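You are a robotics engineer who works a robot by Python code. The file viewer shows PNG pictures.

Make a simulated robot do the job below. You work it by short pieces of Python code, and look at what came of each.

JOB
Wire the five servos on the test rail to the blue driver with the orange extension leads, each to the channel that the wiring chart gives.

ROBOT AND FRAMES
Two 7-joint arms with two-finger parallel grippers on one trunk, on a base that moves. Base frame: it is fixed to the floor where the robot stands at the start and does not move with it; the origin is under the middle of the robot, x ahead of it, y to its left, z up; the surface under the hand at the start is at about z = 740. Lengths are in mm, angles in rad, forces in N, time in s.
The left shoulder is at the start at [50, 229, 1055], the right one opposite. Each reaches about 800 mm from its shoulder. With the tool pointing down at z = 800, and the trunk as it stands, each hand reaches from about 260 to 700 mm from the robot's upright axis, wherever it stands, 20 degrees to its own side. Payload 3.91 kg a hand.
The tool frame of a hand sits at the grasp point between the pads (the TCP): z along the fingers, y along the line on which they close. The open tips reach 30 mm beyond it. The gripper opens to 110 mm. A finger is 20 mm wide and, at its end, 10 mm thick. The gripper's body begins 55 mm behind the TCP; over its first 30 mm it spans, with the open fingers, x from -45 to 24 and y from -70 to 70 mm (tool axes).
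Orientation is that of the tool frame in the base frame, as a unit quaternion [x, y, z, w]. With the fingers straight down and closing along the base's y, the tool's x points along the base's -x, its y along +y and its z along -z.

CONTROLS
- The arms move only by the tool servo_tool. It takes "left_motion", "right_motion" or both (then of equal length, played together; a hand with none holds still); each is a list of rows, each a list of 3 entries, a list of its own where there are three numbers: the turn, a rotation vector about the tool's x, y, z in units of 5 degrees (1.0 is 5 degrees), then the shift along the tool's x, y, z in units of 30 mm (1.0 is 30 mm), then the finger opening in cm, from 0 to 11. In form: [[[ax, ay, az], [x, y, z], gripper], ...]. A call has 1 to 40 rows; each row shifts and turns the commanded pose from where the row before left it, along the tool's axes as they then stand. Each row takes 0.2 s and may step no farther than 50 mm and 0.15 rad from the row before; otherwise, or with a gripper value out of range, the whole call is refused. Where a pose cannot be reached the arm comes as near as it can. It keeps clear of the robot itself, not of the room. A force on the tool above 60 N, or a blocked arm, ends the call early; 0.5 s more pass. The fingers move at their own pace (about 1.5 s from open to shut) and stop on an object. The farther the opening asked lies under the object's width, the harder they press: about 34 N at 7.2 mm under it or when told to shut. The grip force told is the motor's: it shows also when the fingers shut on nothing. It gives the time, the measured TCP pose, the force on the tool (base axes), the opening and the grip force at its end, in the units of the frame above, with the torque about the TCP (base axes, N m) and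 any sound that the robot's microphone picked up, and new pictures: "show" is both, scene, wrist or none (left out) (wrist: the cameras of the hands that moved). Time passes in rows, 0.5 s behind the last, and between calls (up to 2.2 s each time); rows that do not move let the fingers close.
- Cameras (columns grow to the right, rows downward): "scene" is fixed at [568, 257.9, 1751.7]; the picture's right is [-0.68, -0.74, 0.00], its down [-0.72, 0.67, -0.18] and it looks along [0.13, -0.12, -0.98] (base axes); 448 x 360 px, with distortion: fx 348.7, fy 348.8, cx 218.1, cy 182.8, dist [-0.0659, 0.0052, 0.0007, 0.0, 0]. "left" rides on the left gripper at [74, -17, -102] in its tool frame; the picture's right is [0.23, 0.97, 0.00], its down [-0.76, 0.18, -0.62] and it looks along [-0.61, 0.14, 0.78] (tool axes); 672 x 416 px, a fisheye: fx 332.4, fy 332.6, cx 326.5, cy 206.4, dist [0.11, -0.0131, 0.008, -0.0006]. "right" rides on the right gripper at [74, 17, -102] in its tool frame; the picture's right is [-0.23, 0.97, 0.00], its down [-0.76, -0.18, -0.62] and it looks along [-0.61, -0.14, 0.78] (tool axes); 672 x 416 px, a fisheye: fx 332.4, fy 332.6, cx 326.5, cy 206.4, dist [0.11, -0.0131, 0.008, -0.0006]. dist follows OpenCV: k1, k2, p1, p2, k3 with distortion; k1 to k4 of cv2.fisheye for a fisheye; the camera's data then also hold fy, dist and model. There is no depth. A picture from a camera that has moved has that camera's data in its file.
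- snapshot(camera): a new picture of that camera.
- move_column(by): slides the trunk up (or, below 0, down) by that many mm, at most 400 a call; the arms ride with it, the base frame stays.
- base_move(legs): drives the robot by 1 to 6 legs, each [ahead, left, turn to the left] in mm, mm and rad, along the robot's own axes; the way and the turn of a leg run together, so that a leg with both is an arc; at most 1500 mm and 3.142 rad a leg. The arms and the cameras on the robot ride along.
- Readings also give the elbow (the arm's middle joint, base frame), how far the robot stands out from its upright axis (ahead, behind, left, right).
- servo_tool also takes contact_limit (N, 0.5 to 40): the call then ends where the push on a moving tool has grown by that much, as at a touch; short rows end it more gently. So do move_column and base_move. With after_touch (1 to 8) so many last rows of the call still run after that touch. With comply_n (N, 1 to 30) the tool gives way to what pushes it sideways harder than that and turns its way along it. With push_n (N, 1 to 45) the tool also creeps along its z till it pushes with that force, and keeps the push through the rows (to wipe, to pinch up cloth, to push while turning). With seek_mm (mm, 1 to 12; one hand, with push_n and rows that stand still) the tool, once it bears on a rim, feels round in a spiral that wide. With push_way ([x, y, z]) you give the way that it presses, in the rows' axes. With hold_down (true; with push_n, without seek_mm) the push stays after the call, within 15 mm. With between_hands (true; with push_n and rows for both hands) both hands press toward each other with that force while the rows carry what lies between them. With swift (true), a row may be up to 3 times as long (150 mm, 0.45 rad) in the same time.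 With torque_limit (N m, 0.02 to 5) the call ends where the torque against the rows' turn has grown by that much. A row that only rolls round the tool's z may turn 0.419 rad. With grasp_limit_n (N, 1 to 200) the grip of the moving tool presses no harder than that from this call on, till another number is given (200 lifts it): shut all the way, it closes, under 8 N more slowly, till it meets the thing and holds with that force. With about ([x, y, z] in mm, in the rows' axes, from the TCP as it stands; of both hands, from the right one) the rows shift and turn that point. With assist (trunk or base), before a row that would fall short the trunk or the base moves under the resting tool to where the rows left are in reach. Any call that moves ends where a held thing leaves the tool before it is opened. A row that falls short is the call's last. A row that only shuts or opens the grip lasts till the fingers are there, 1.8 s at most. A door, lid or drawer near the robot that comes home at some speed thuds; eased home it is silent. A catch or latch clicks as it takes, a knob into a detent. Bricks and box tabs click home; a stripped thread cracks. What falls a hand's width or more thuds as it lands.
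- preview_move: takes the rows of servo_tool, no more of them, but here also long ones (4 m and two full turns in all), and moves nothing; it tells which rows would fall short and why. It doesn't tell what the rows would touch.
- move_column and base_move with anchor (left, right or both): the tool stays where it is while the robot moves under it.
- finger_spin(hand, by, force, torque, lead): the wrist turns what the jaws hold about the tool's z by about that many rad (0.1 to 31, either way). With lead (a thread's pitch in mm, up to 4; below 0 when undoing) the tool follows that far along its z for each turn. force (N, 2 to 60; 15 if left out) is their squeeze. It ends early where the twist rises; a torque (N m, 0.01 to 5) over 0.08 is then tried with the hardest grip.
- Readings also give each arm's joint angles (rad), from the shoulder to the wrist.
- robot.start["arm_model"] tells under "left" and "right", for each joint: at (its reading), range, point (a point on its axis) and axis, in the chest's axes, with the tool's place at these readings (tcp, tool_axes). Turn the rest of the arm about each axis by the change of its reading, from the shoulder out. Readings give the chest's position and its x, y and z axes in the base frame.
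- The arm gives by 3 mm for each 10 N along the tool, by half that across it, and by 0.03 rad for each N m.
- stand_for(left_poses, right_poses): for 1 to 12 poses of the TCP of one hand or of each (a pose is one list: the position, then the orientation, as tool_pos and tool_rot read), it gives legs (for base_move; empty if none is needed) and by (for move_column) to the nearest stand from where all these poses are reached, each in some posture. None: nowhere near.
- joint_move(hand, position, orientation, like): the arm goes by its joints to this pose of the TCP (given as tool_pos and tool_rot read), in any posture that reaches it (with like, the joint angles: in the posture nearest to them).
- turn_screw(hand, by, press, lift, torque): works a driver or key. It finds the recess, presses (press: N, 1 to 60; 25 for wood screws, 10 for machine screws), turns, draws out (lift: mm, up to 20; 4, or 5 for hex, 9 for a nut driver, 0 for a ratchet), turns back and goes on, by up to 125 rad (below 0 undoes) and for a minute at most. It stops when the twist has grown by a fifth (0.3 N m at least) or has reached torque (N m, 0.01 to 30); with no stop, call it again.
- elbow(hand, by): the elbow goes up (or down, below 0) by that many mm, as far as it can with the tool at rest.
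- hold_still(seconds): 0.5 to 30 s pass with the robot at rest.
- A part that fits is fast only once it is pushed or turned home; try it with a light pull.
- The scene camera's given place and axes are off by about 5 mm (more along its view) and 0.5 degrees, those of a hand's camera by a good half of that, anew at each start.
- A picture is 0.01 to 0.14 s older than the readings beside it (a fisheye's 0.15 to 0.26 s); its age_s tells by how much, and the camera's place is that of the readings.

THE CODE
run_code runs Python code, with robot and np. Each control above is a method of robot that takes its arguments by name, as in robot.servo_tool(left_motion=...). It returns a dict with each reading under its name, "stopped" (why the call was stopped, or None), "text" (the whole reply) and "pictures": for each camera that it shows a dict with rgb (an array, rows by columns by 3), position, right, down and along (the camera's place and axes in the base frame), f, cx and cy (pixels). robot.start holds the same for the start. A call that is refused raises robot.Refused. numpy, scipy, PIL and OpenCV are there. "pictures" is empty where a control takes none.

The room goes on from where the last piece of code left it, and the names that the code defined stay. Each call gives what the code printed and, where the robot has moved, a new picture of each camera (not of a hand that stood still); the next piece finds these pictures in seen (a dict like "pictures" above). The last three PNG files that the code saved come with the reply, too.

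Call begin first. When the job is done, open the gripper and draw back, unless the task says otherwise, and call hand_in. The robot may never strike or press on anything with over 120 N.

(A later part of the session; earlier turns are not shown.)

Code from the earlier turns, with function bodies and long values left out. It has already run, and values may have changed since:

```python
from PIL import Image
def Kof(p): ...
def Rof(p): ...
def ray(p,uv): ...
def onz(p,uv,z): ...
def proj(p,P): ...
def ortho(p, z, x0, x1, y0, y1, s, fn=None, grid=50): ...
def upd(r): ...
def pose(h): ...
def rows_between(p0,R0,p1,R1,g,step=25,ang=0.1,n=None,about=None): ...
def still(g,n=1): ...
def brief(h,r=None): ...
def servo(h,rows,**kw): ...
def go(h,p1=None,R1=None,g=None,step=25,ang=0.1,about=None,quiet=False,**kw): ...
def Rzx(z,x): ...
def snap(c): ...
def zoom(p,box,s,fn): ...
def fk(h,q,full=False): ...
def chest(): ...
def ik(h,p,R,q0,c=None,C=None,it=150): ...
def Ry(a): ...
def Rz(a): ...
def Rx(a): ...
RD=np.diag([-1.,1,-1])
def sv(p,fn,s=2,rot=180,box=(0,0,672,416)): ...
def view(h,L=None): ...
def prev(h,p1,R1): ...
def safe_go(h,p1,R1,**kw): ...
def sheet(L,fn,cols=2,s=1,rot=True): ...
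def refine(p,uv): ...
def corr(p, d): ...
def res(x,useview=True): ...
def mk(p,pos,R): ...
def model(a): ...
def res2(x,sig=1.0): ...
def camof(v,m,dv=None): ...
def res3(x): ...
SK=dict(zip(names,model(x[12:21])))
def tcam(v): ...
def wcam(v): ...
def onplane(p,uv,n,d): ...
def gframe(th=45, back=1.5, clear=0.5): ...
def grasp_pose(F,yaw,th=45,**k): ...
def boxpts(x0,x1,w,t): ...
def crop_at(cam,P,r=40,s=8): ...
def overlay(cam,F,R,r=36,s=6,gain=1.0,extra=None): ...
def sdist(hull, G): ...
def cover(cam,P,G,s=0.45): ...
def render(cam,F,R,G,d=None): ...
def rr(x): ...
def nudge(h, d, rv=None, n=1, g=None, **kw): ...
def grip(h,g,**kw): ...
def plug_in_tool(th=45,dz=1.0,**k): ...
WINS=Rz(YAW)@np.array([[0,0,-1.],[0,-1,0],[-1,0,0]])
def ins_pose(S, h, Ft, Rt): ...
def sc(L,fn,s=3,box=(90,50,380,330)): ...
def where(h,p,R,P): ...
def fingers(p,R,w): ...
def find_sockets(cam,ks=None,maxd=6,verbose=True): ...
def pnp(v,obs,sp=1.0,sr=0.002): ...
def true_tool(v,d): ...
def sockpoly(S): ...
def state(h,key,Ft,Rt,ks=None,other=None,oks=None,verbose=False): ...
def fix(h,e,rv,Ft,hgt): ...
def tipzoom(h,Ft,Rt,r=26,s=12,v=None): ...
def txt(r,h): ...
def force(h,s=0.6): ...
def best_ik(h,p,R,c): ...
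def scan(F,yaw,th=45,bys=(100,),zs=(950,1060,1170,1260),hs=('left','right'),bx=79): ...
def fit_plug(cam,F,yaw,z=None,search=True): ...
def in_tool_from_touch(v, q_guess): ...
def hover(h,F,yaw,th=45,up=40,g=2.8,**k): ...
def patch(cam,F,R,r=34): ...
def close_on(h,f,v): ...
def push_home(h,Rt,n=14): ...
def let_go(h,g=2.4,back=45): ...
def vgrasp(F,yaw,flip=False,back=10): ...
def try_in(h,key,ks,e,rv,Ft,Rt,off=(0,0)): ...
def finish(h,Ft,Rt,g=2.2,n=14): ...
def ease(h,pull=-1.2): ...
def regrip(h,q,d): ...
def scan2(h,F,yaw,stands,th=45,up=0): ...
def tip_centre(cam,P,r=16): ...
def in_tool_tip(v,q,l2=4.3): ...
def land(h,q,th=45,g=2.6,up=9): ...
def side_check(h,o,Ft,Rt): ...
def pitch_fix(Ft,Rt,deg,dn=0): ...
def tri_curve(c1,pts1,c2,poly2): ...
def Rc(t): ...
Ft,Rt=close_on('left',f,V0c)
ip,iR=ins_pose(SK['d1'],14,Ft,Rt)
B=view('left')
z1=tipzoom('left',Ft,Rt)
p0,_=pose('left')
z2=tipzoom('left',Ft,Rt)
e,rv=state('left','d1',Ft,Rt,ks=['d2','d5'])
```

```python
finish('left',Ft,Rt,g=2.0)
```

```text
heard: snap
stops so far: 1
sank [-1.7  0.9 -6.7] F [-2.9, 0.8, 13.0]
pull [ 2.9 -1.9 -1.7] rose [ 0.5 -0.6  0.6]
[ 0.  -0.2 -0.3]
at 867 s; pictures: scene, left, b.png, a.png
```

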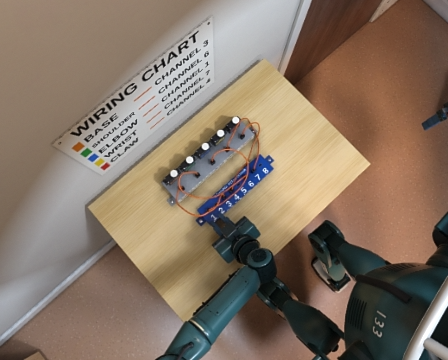

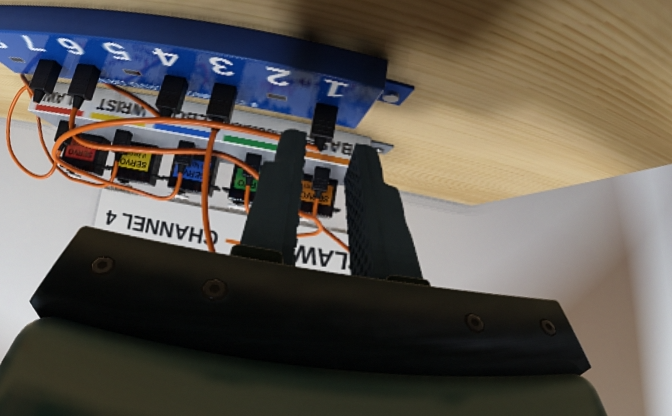

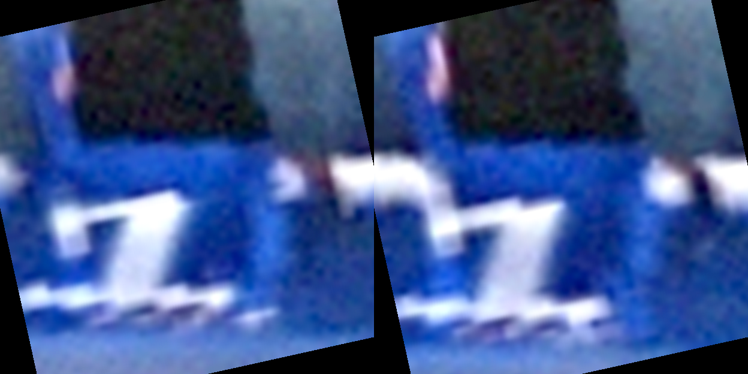

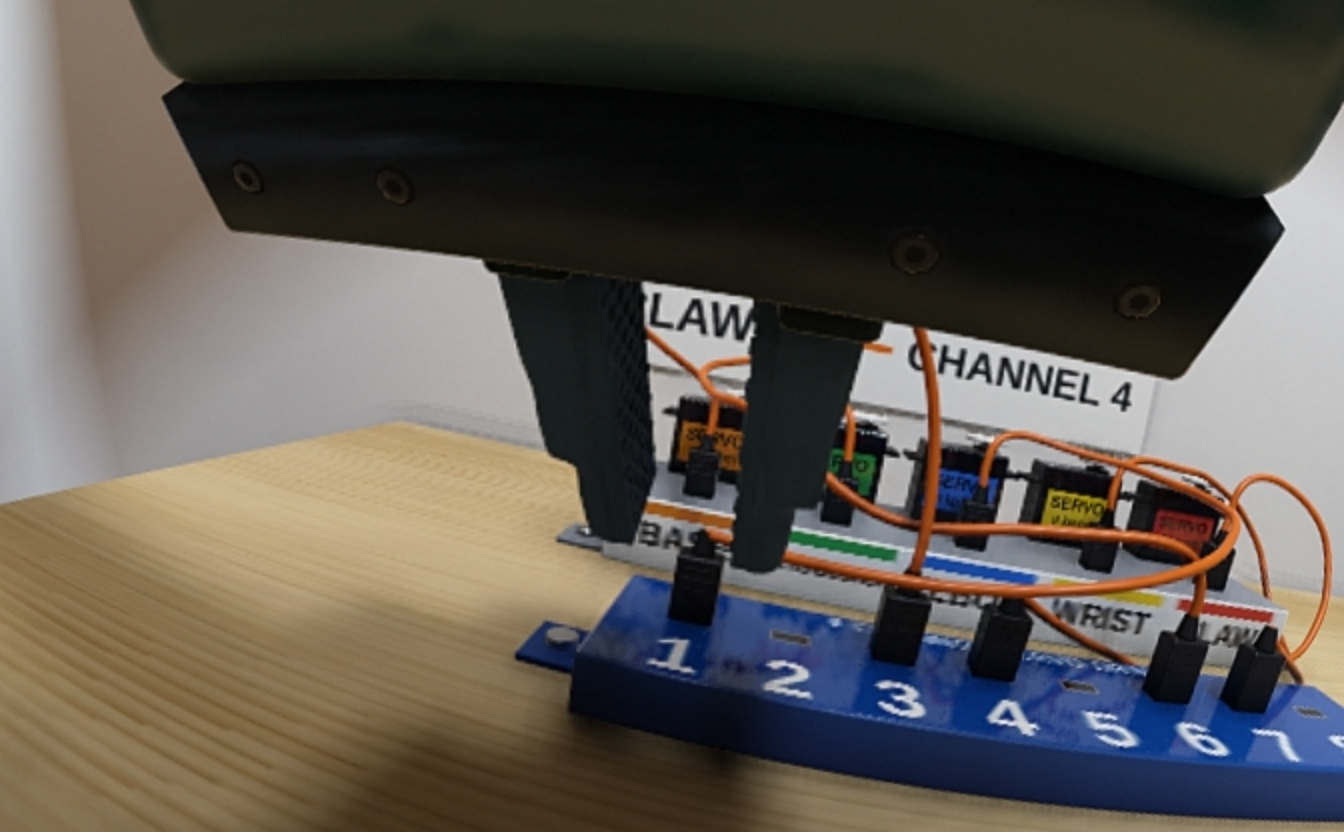

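```python
p,R=pose('left'); print(p, R)
r=go('left',p+np.array([-70,0,40]),R,step=10)
p,R=pose('left'); print(p)
C=snap('scene'); sc([C],'c.png',3.5)
B=view('left'); sv(B,'a.png',2)
```

```text
[601.6 215.8 818.3] [[-0.71  0.02  0.7 ]
 [ 0.02  1.   -0.02]
 [-0.7  -0.   -0.71]]
left t 868.9 p [531.5 215.4 858.7] z [ 0.7  -0.02 -0.71] x [-0.71  0.02 -0.7 ] F [0.4, -0.2, -0.6] w 20.0 0.1 q [1.707, 0.709, -2.026, 2.487, -2.571, 1.484, -1.227] stop None
   err [-0.1 -0.4  0.4] [ 0.04 -0.   -0.11]
[531.5 215.4 858.7]
at 869 s; pictures: scene, left, c.png, a.png
```

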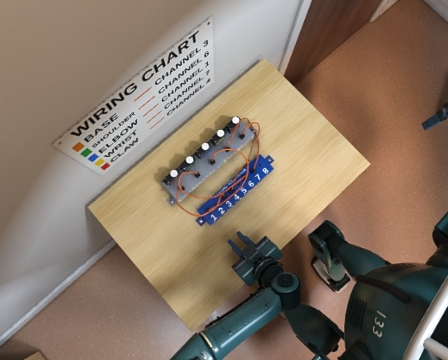

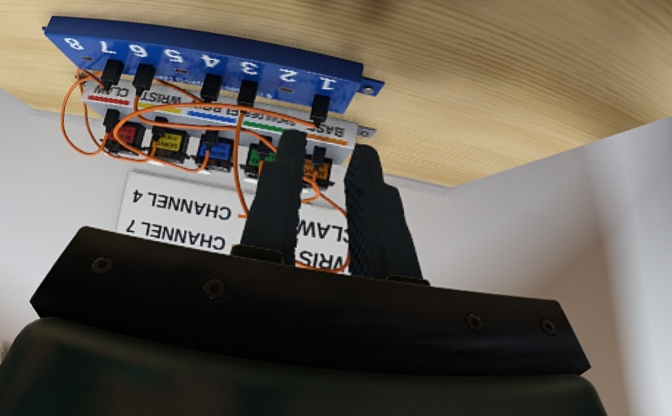

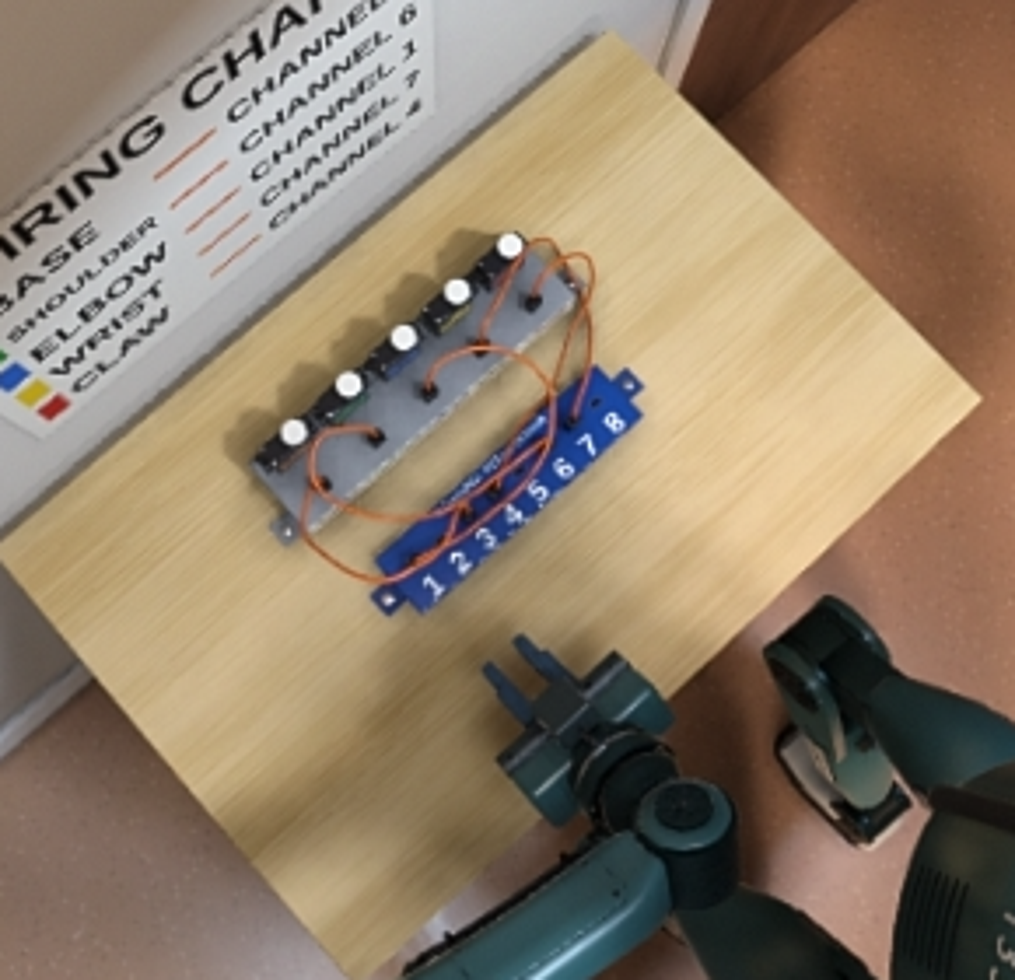

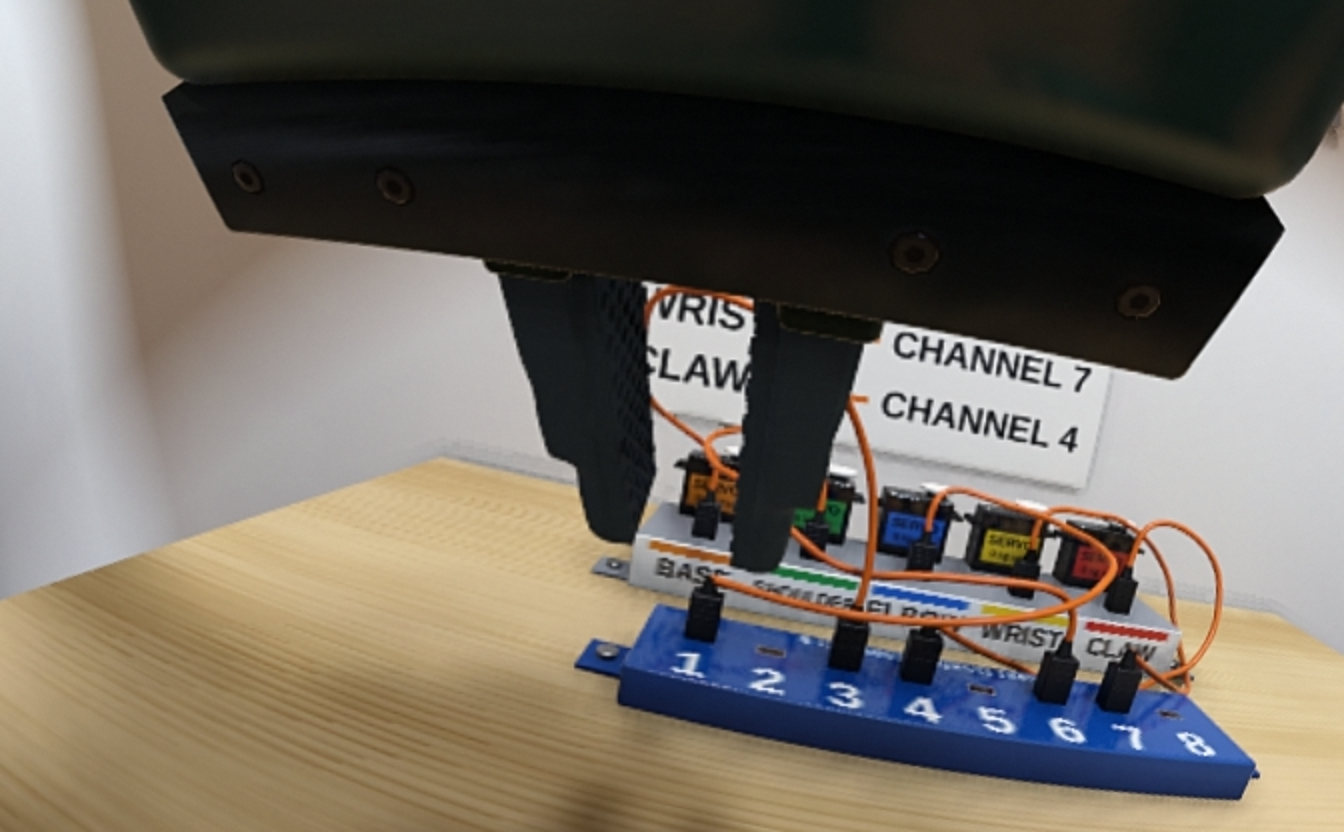

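```python
import inspect
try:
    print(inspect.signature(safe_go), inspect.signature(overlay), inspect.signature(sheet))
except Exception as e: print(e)
r=safe_go('left',[530,120,860],Ry(-30)@RD,g=11)
robot.hold_still(seconds=1.0)
B=view('left'); sv(B,'a.png',2)
print({k:np.round(v,1) for k,v in SK.items()})
print(WINS)
```

```text
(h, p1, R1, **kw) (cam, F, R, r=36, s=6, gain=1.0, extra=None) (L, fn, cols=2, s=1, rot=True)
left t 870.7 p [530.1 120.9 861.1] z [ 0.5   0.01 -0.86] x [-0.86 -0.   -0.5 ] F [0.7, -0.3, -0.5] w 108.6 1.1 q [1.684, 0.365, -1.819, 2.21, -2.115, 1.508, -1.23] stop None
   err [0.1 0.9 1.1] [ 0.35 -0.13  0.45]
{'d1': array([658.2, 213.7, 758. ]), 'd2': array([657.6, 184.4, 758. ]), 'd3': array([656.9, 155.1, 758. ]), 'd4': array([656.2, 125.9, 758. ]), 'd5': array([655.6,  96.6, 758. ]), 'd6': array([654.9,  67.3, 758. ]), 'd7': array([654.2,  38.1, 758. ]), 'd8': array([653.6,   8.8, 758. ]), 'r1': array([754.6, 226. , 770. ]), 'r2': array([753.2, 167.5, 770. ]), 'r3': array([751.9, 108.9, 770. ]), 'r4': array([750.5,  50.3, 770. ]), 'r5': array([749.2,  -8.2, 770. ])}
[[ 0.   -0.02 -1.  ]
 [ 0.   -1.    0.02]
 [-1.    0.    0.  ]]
at 872 s; pictures: scene, left, a.png
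```

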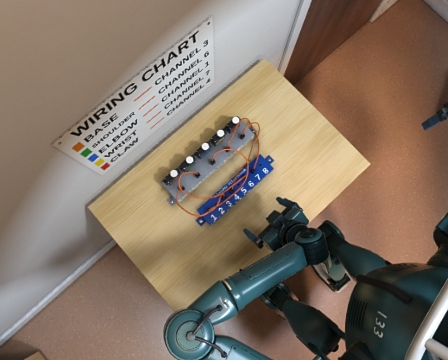

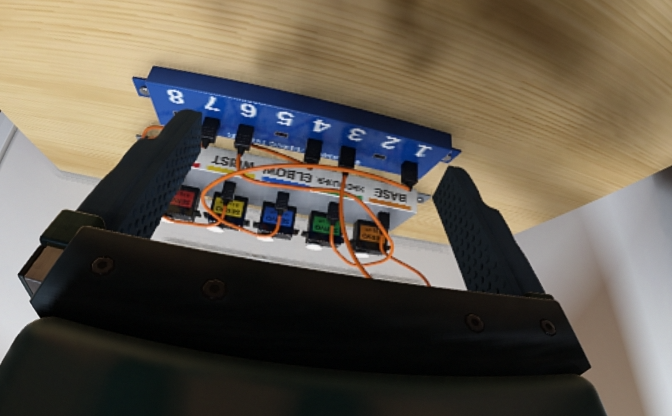

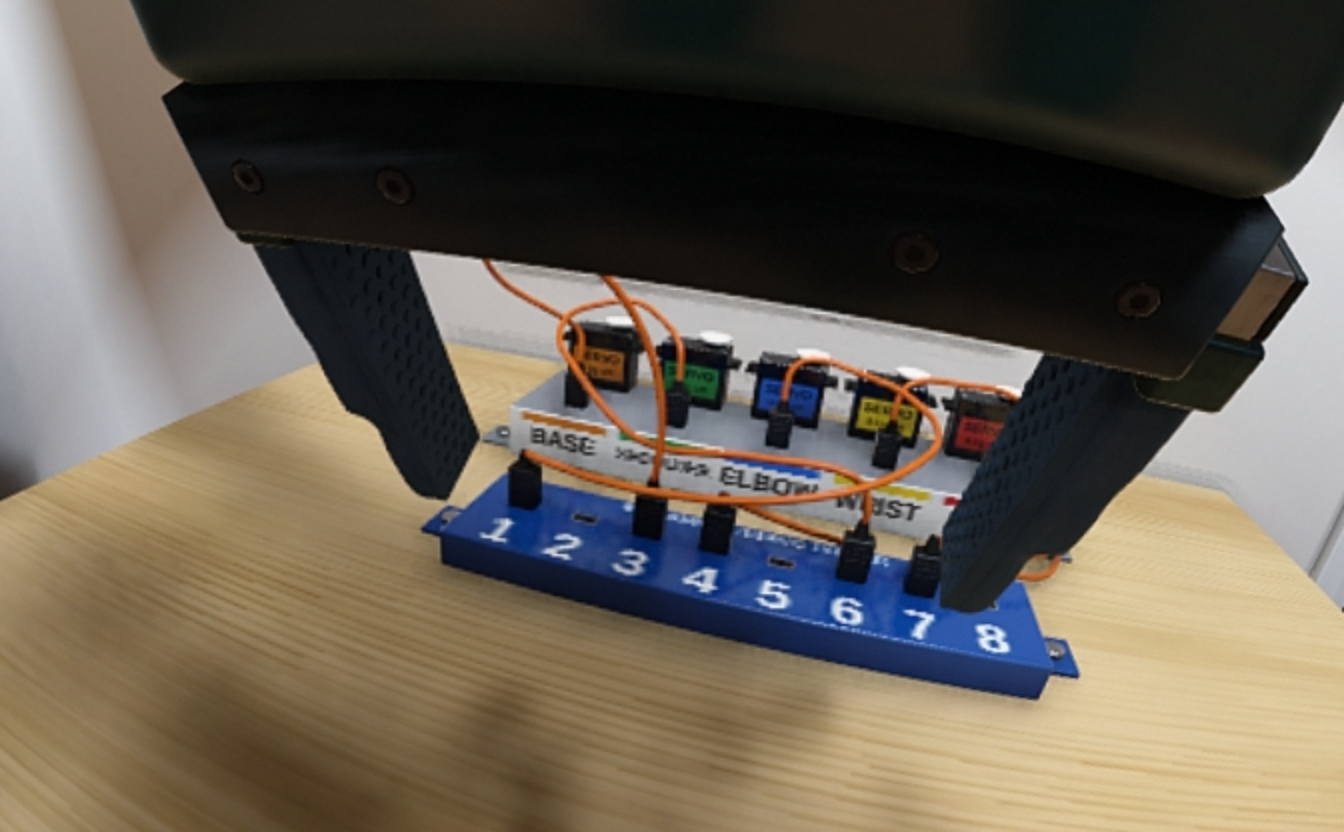

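```python
B1=B
r=safe_go('left',[550,30,870],Ry(-25)@RD,g=11)
robot.hold_still(seconds=1.0)
B2=view('left'); sv(B2,'a.png',2)
from PIL import Image
tiles=[]
for k,v in [('d1',B1),('d3',B1),('d4',B1),('d6',B2),('d7',B2),('r1',B1),('r2',B1),('r3',B1),('r4',B2),('r5',B2)]:
    o=overlay(wcam(v),SK[k],WINS,r=24,s=6)
    tiles.append(np.array(o))
print([t.shape for t in tiles])
h=min(t.shape[0] for t in tiles); w=min(t.shape[1] for t in tiles)
tiles=[t[:h,:w,:3] for t in tiles]
Image.fromarray(np.vstack([np.hstack(tiles[:5]),np.hstack(tiles[5:])]).astype(np.uint8)).save('b.png')
```

```text
left t 873.4 p [547.8  30.8 871.2] z [ 0.42 -0.01 -0.91] x [-0.91  0.   -0.42] F [-0.6, 0.9, -0.2] w 109.8 0.0 q [1.662, 0.105, -1.724, 1.881, -1.957, 1.492, -1.332] stop None
   err [-2.2  0.8  1.2] [-0.31  0.04 -0.19]
[(576, 288, 3), (576, 288, 3), (576, 288, 3), (576, 288, 3), (576, 288, 3), (576, 288, 3), (576, 288, 3), (576, 288, 3), (576, 288, 3), (576, 288, 3)]
at 875 s; pictures: scene, left, a.png, b.png
```

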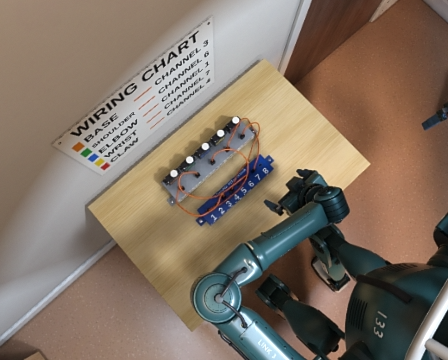

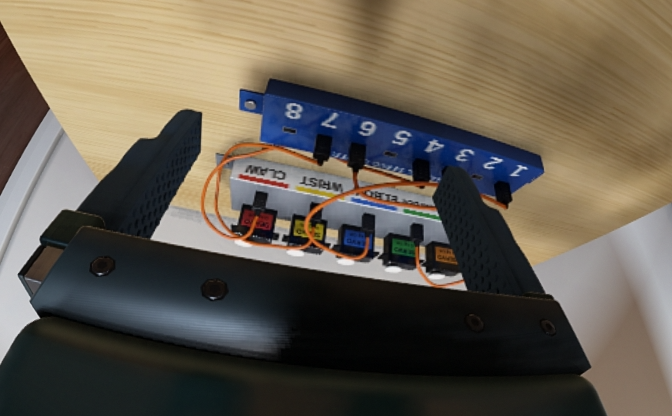

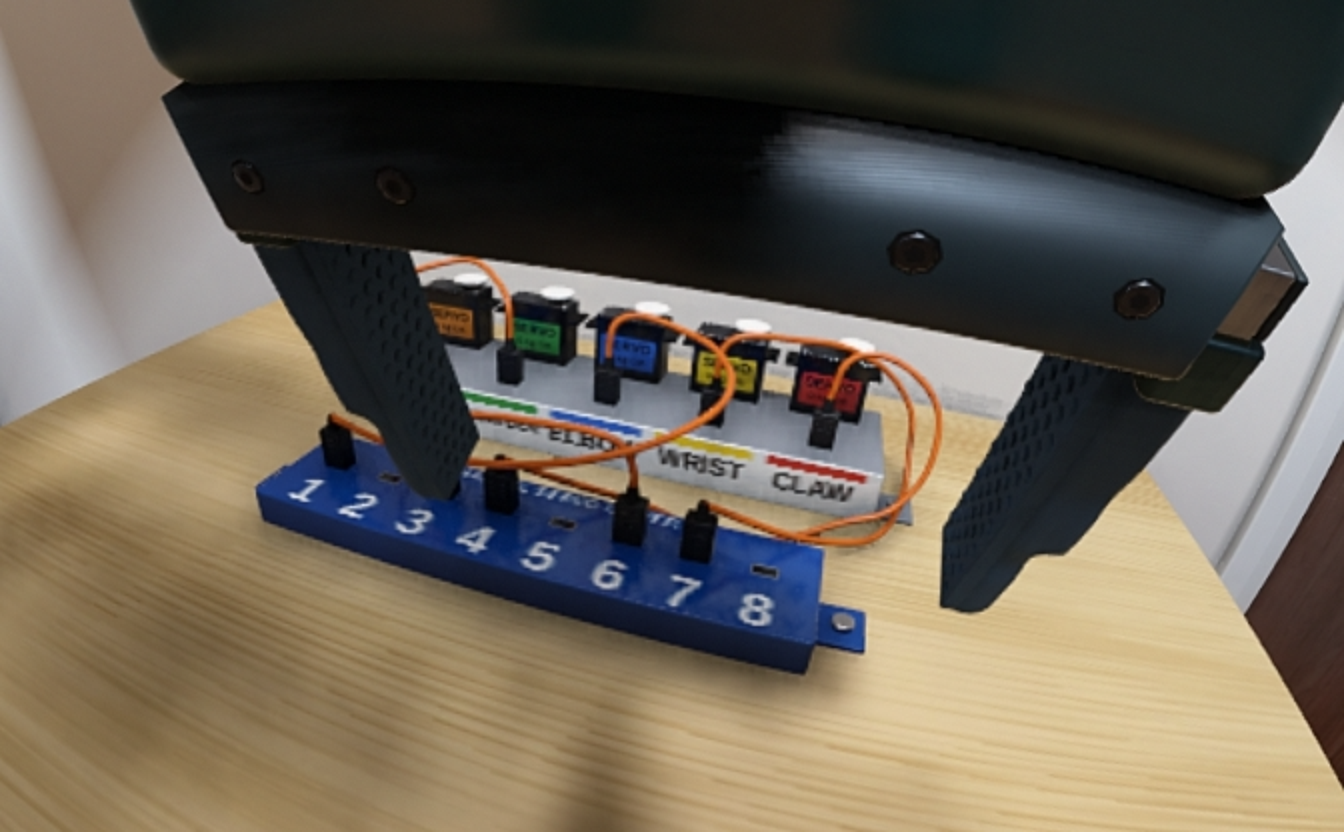

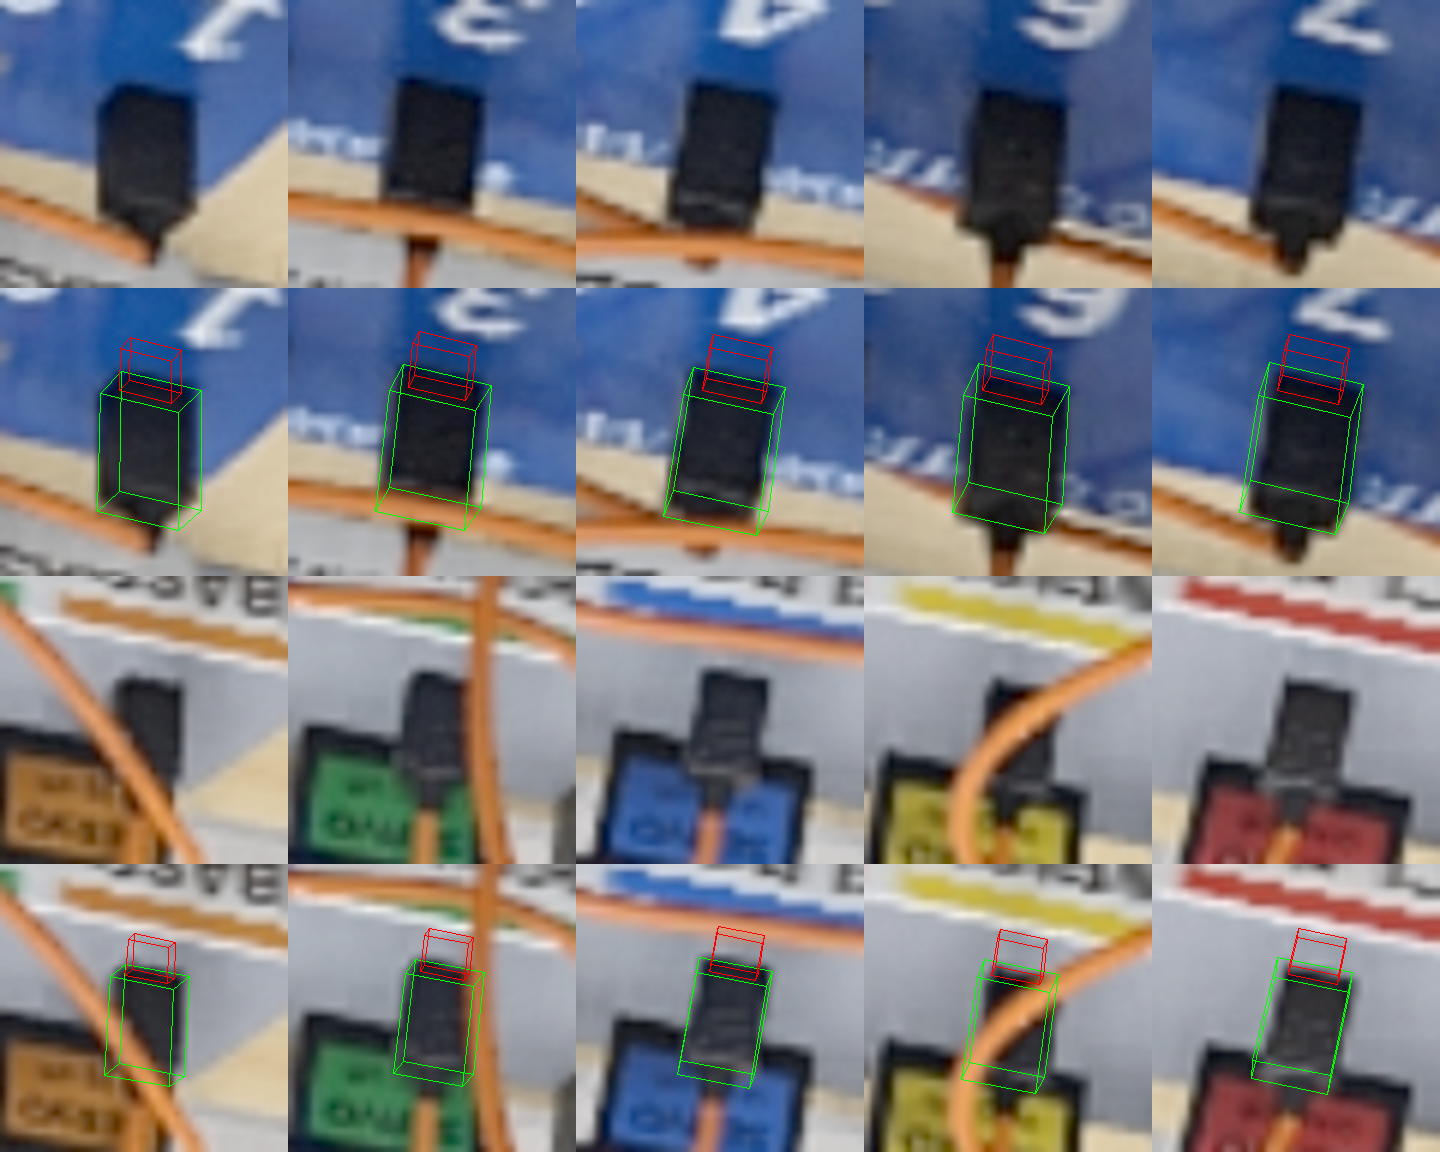

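```python
r=safe_go('left',[590,-25,900],Ry(-8)@RD,g=11)
robot.hold_still(seconds=1.0)
B3=view('left'); sv(B3,'a.png',2)
im=Image.open('a.png'); print(im.size)
im.crop((450,230,1050,680)).resize((1500,1125),Image.LANCZOS).save('b.png')
```

```text
left t 876.1 p [592.  -27.4 901. ] z [ 0.14  0.   -0.99] x [-0.99  0.   -0.14] F [0.1, 1.2, 0.2] w 109.8 0.0 q [1.644, -0.091, -1.588, 1.335, -1.63, 1.548, -1.723] stop None
   err [ 2.  -2.4  1. ] [ 0.24  0.2  -0.1 ]
(1344, 832)
at 878 s; pictures: scene, left, a.png, b.png
```

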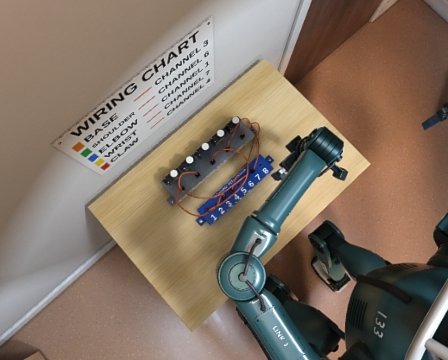

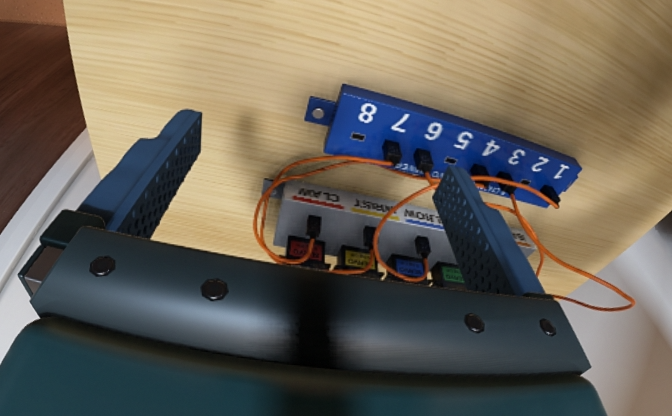

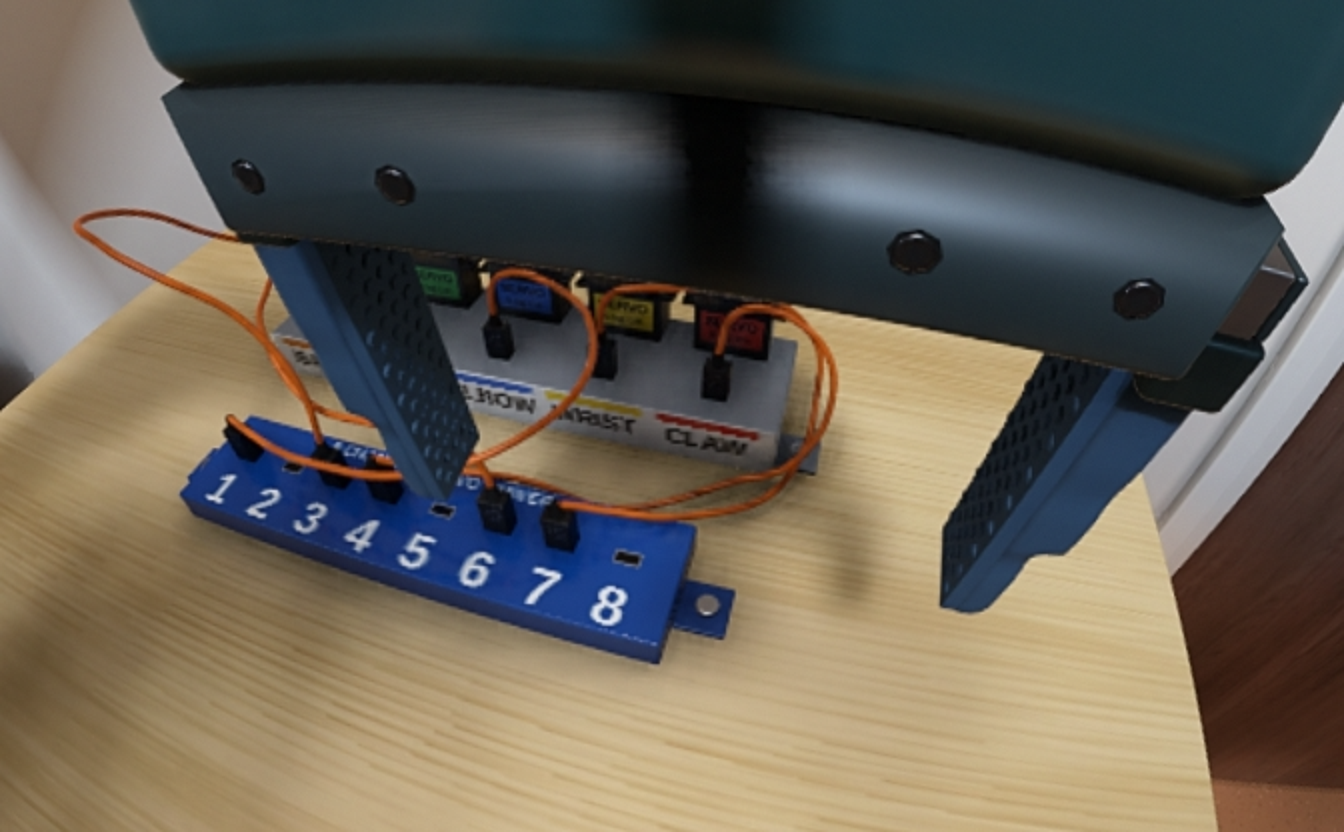

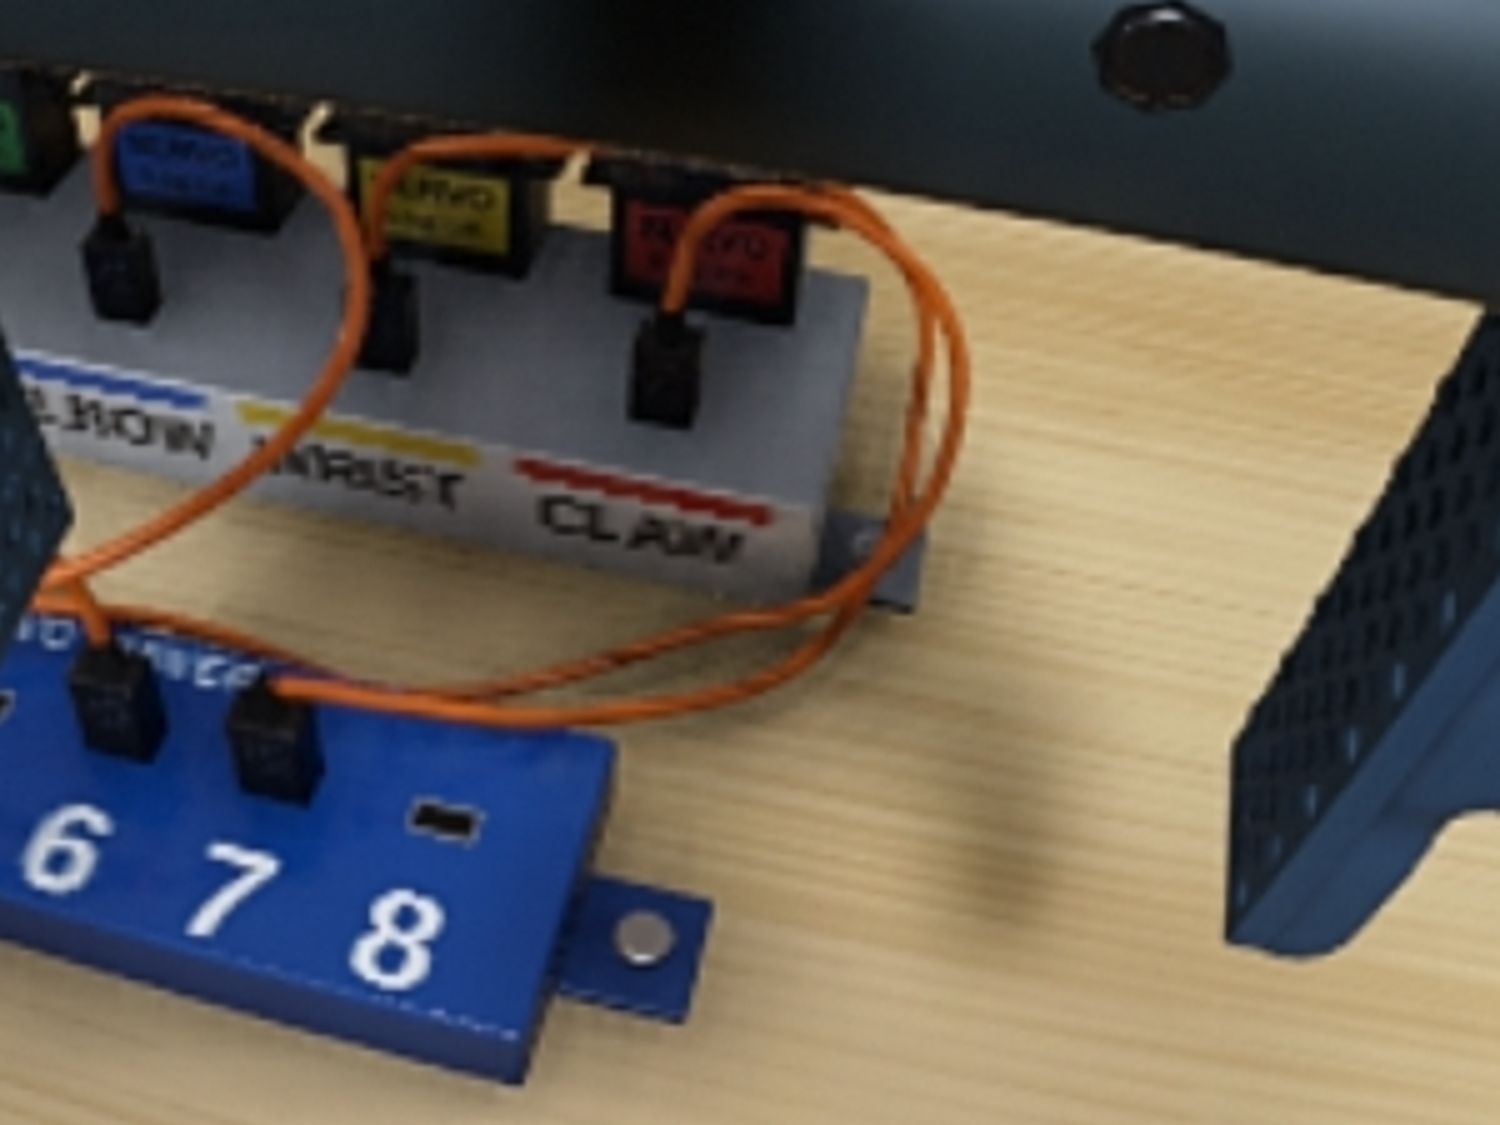

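```python
r=safe_go('left',[510,40,950],RD,g=11)
r=safe_go('left',[490,250,970],RD,g=11)
r=safe_go('left',[420,430,970],RD,g=11)
r=robot.hold_still(seconds=3.0); print(r['text'])
C=snap('scene'); sc([C],'c.png',3.5)
```

```text
left t 879.0 p [508.7  40.3 948.3] z [-0.  0. -1.] x [-1.   -0.01 -0.  ] F [-0.8, 0.5, 0.2] w 109.8 0.0 q [1.693, 0.147, -1.466, 1.752, -1.428, 1.67, -1.524] stop None
   err [-1.3  0.3 -1.7] [0.11 0.   0.34]
left t 881.3 p [490.  249.9 968.9] z [-0. -0. -1.] x [-1.  0. -0.] F [0.3, -1.2, -0.6] w 109.8 0.0 q [1.67, 0.846, -1.337, 2.187, -1.335, 1.78, -1.78] stop None
   err [ 0.  -0.1 -1.1] [-0.11  0.   -0.23]
left t 883.3 p [420.7 429.3 972. ] z [-0.01 -0.   -1.  ] x [-1.   -0.    0.01] F [0.6, -0.7, 0.0] w 109.8 0.0 q [1.602, 1.585, -1.206, 2.349, -1.283, 1.852, -2.34] stop None
   err [ 0.7 -0.7  2. ] [-0.11  0.34  0.11]
time_s: 886.3
left_tool_pos: [420.7, 429.0, 972.1]
left_tool_rot: [-0.001, 1.0, 0.0, -0.003]
left_force: [-0.4, -0.4, -0.3]
left_mean force: [0.0, 0.0, 0.18]
left_torque: [0.01, 0.0, -0.02]
left_grip_width: 109.8
left_finger_force: 0.1
left_joint angles: [1.602, 1.583, -1.206, 2.349, -1.283, 1.854, -2.337]
left_elbow: [207.3, 624.1, 1074.3]
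right_tool_pos: [400.5, -380.6, 959.6]
right_tool_rot: [0.217, 0.976, 0.002, 0.001]
right_force: [-0.2, 0.4, -0.3]
right_mean force: [0.1, 0.03, -0.16]
right_torque: [0.02, 0.01, -0.03]
right_grip_width: 109.9
right_finger_force: 0.1
right_joint angles: [1.951, 1.887, -1.557, 2.175, -1.447, 1.941, -2.388]
right_elbow: [124.4, -448.8, 1037.8]
trunk travel left (down, up): [-282.0, 221.0]
robot x, y, heading: [146.8, 84.4, 0.008]
stands out: [325.0, 295.0, 602.0, 585.0]
chest position: [147.0, 83.4, 1066.4]
chest axes: [[1.0, 0.0063, 0.0], [-0.0063, 1.0, 0.0], [0.0, 0.0, 1.0]]
stops so far: 1
at 886 s; pictures: scene, left, c.png
```

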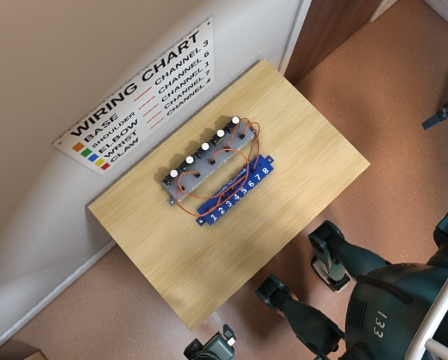

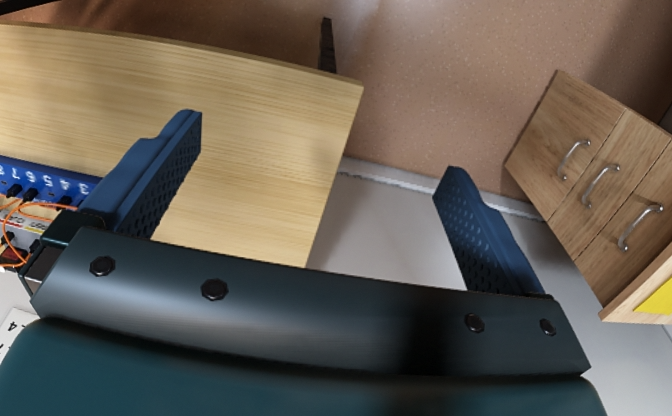

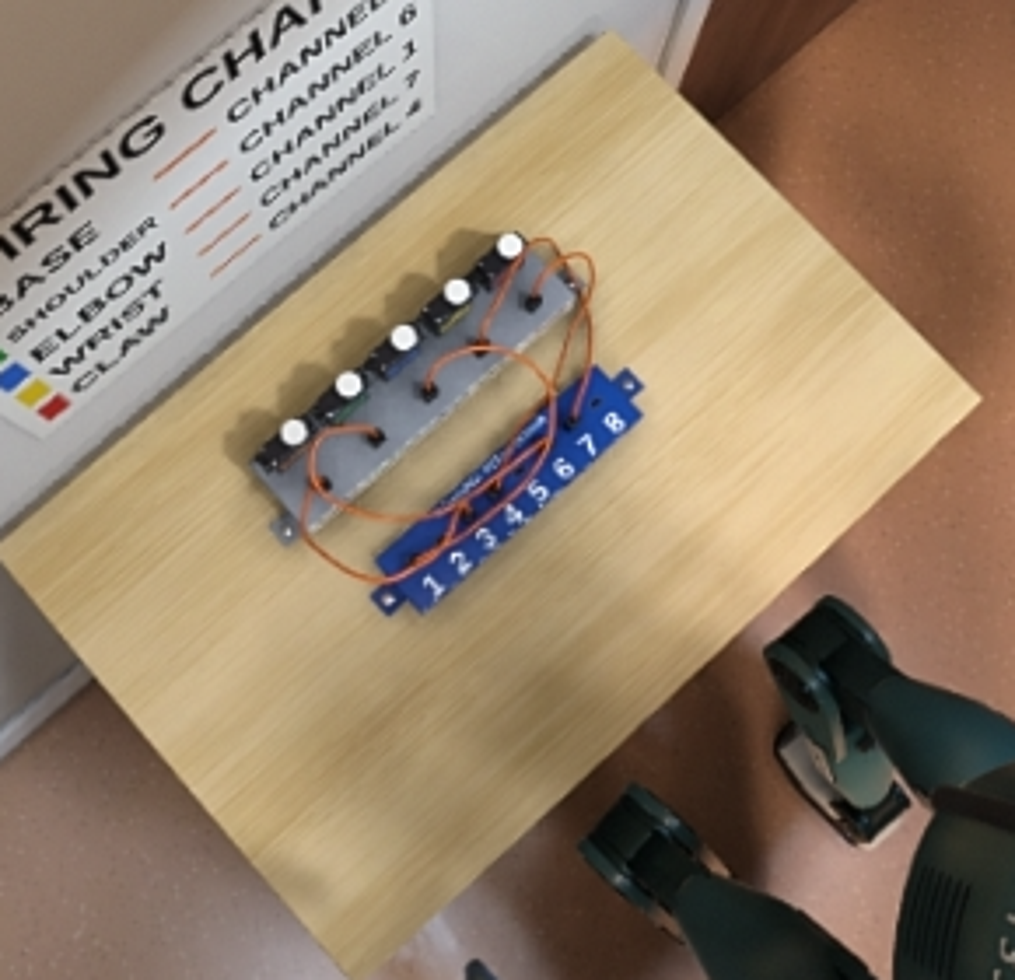

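Request:
hand_in()

```text
Handed in.
```

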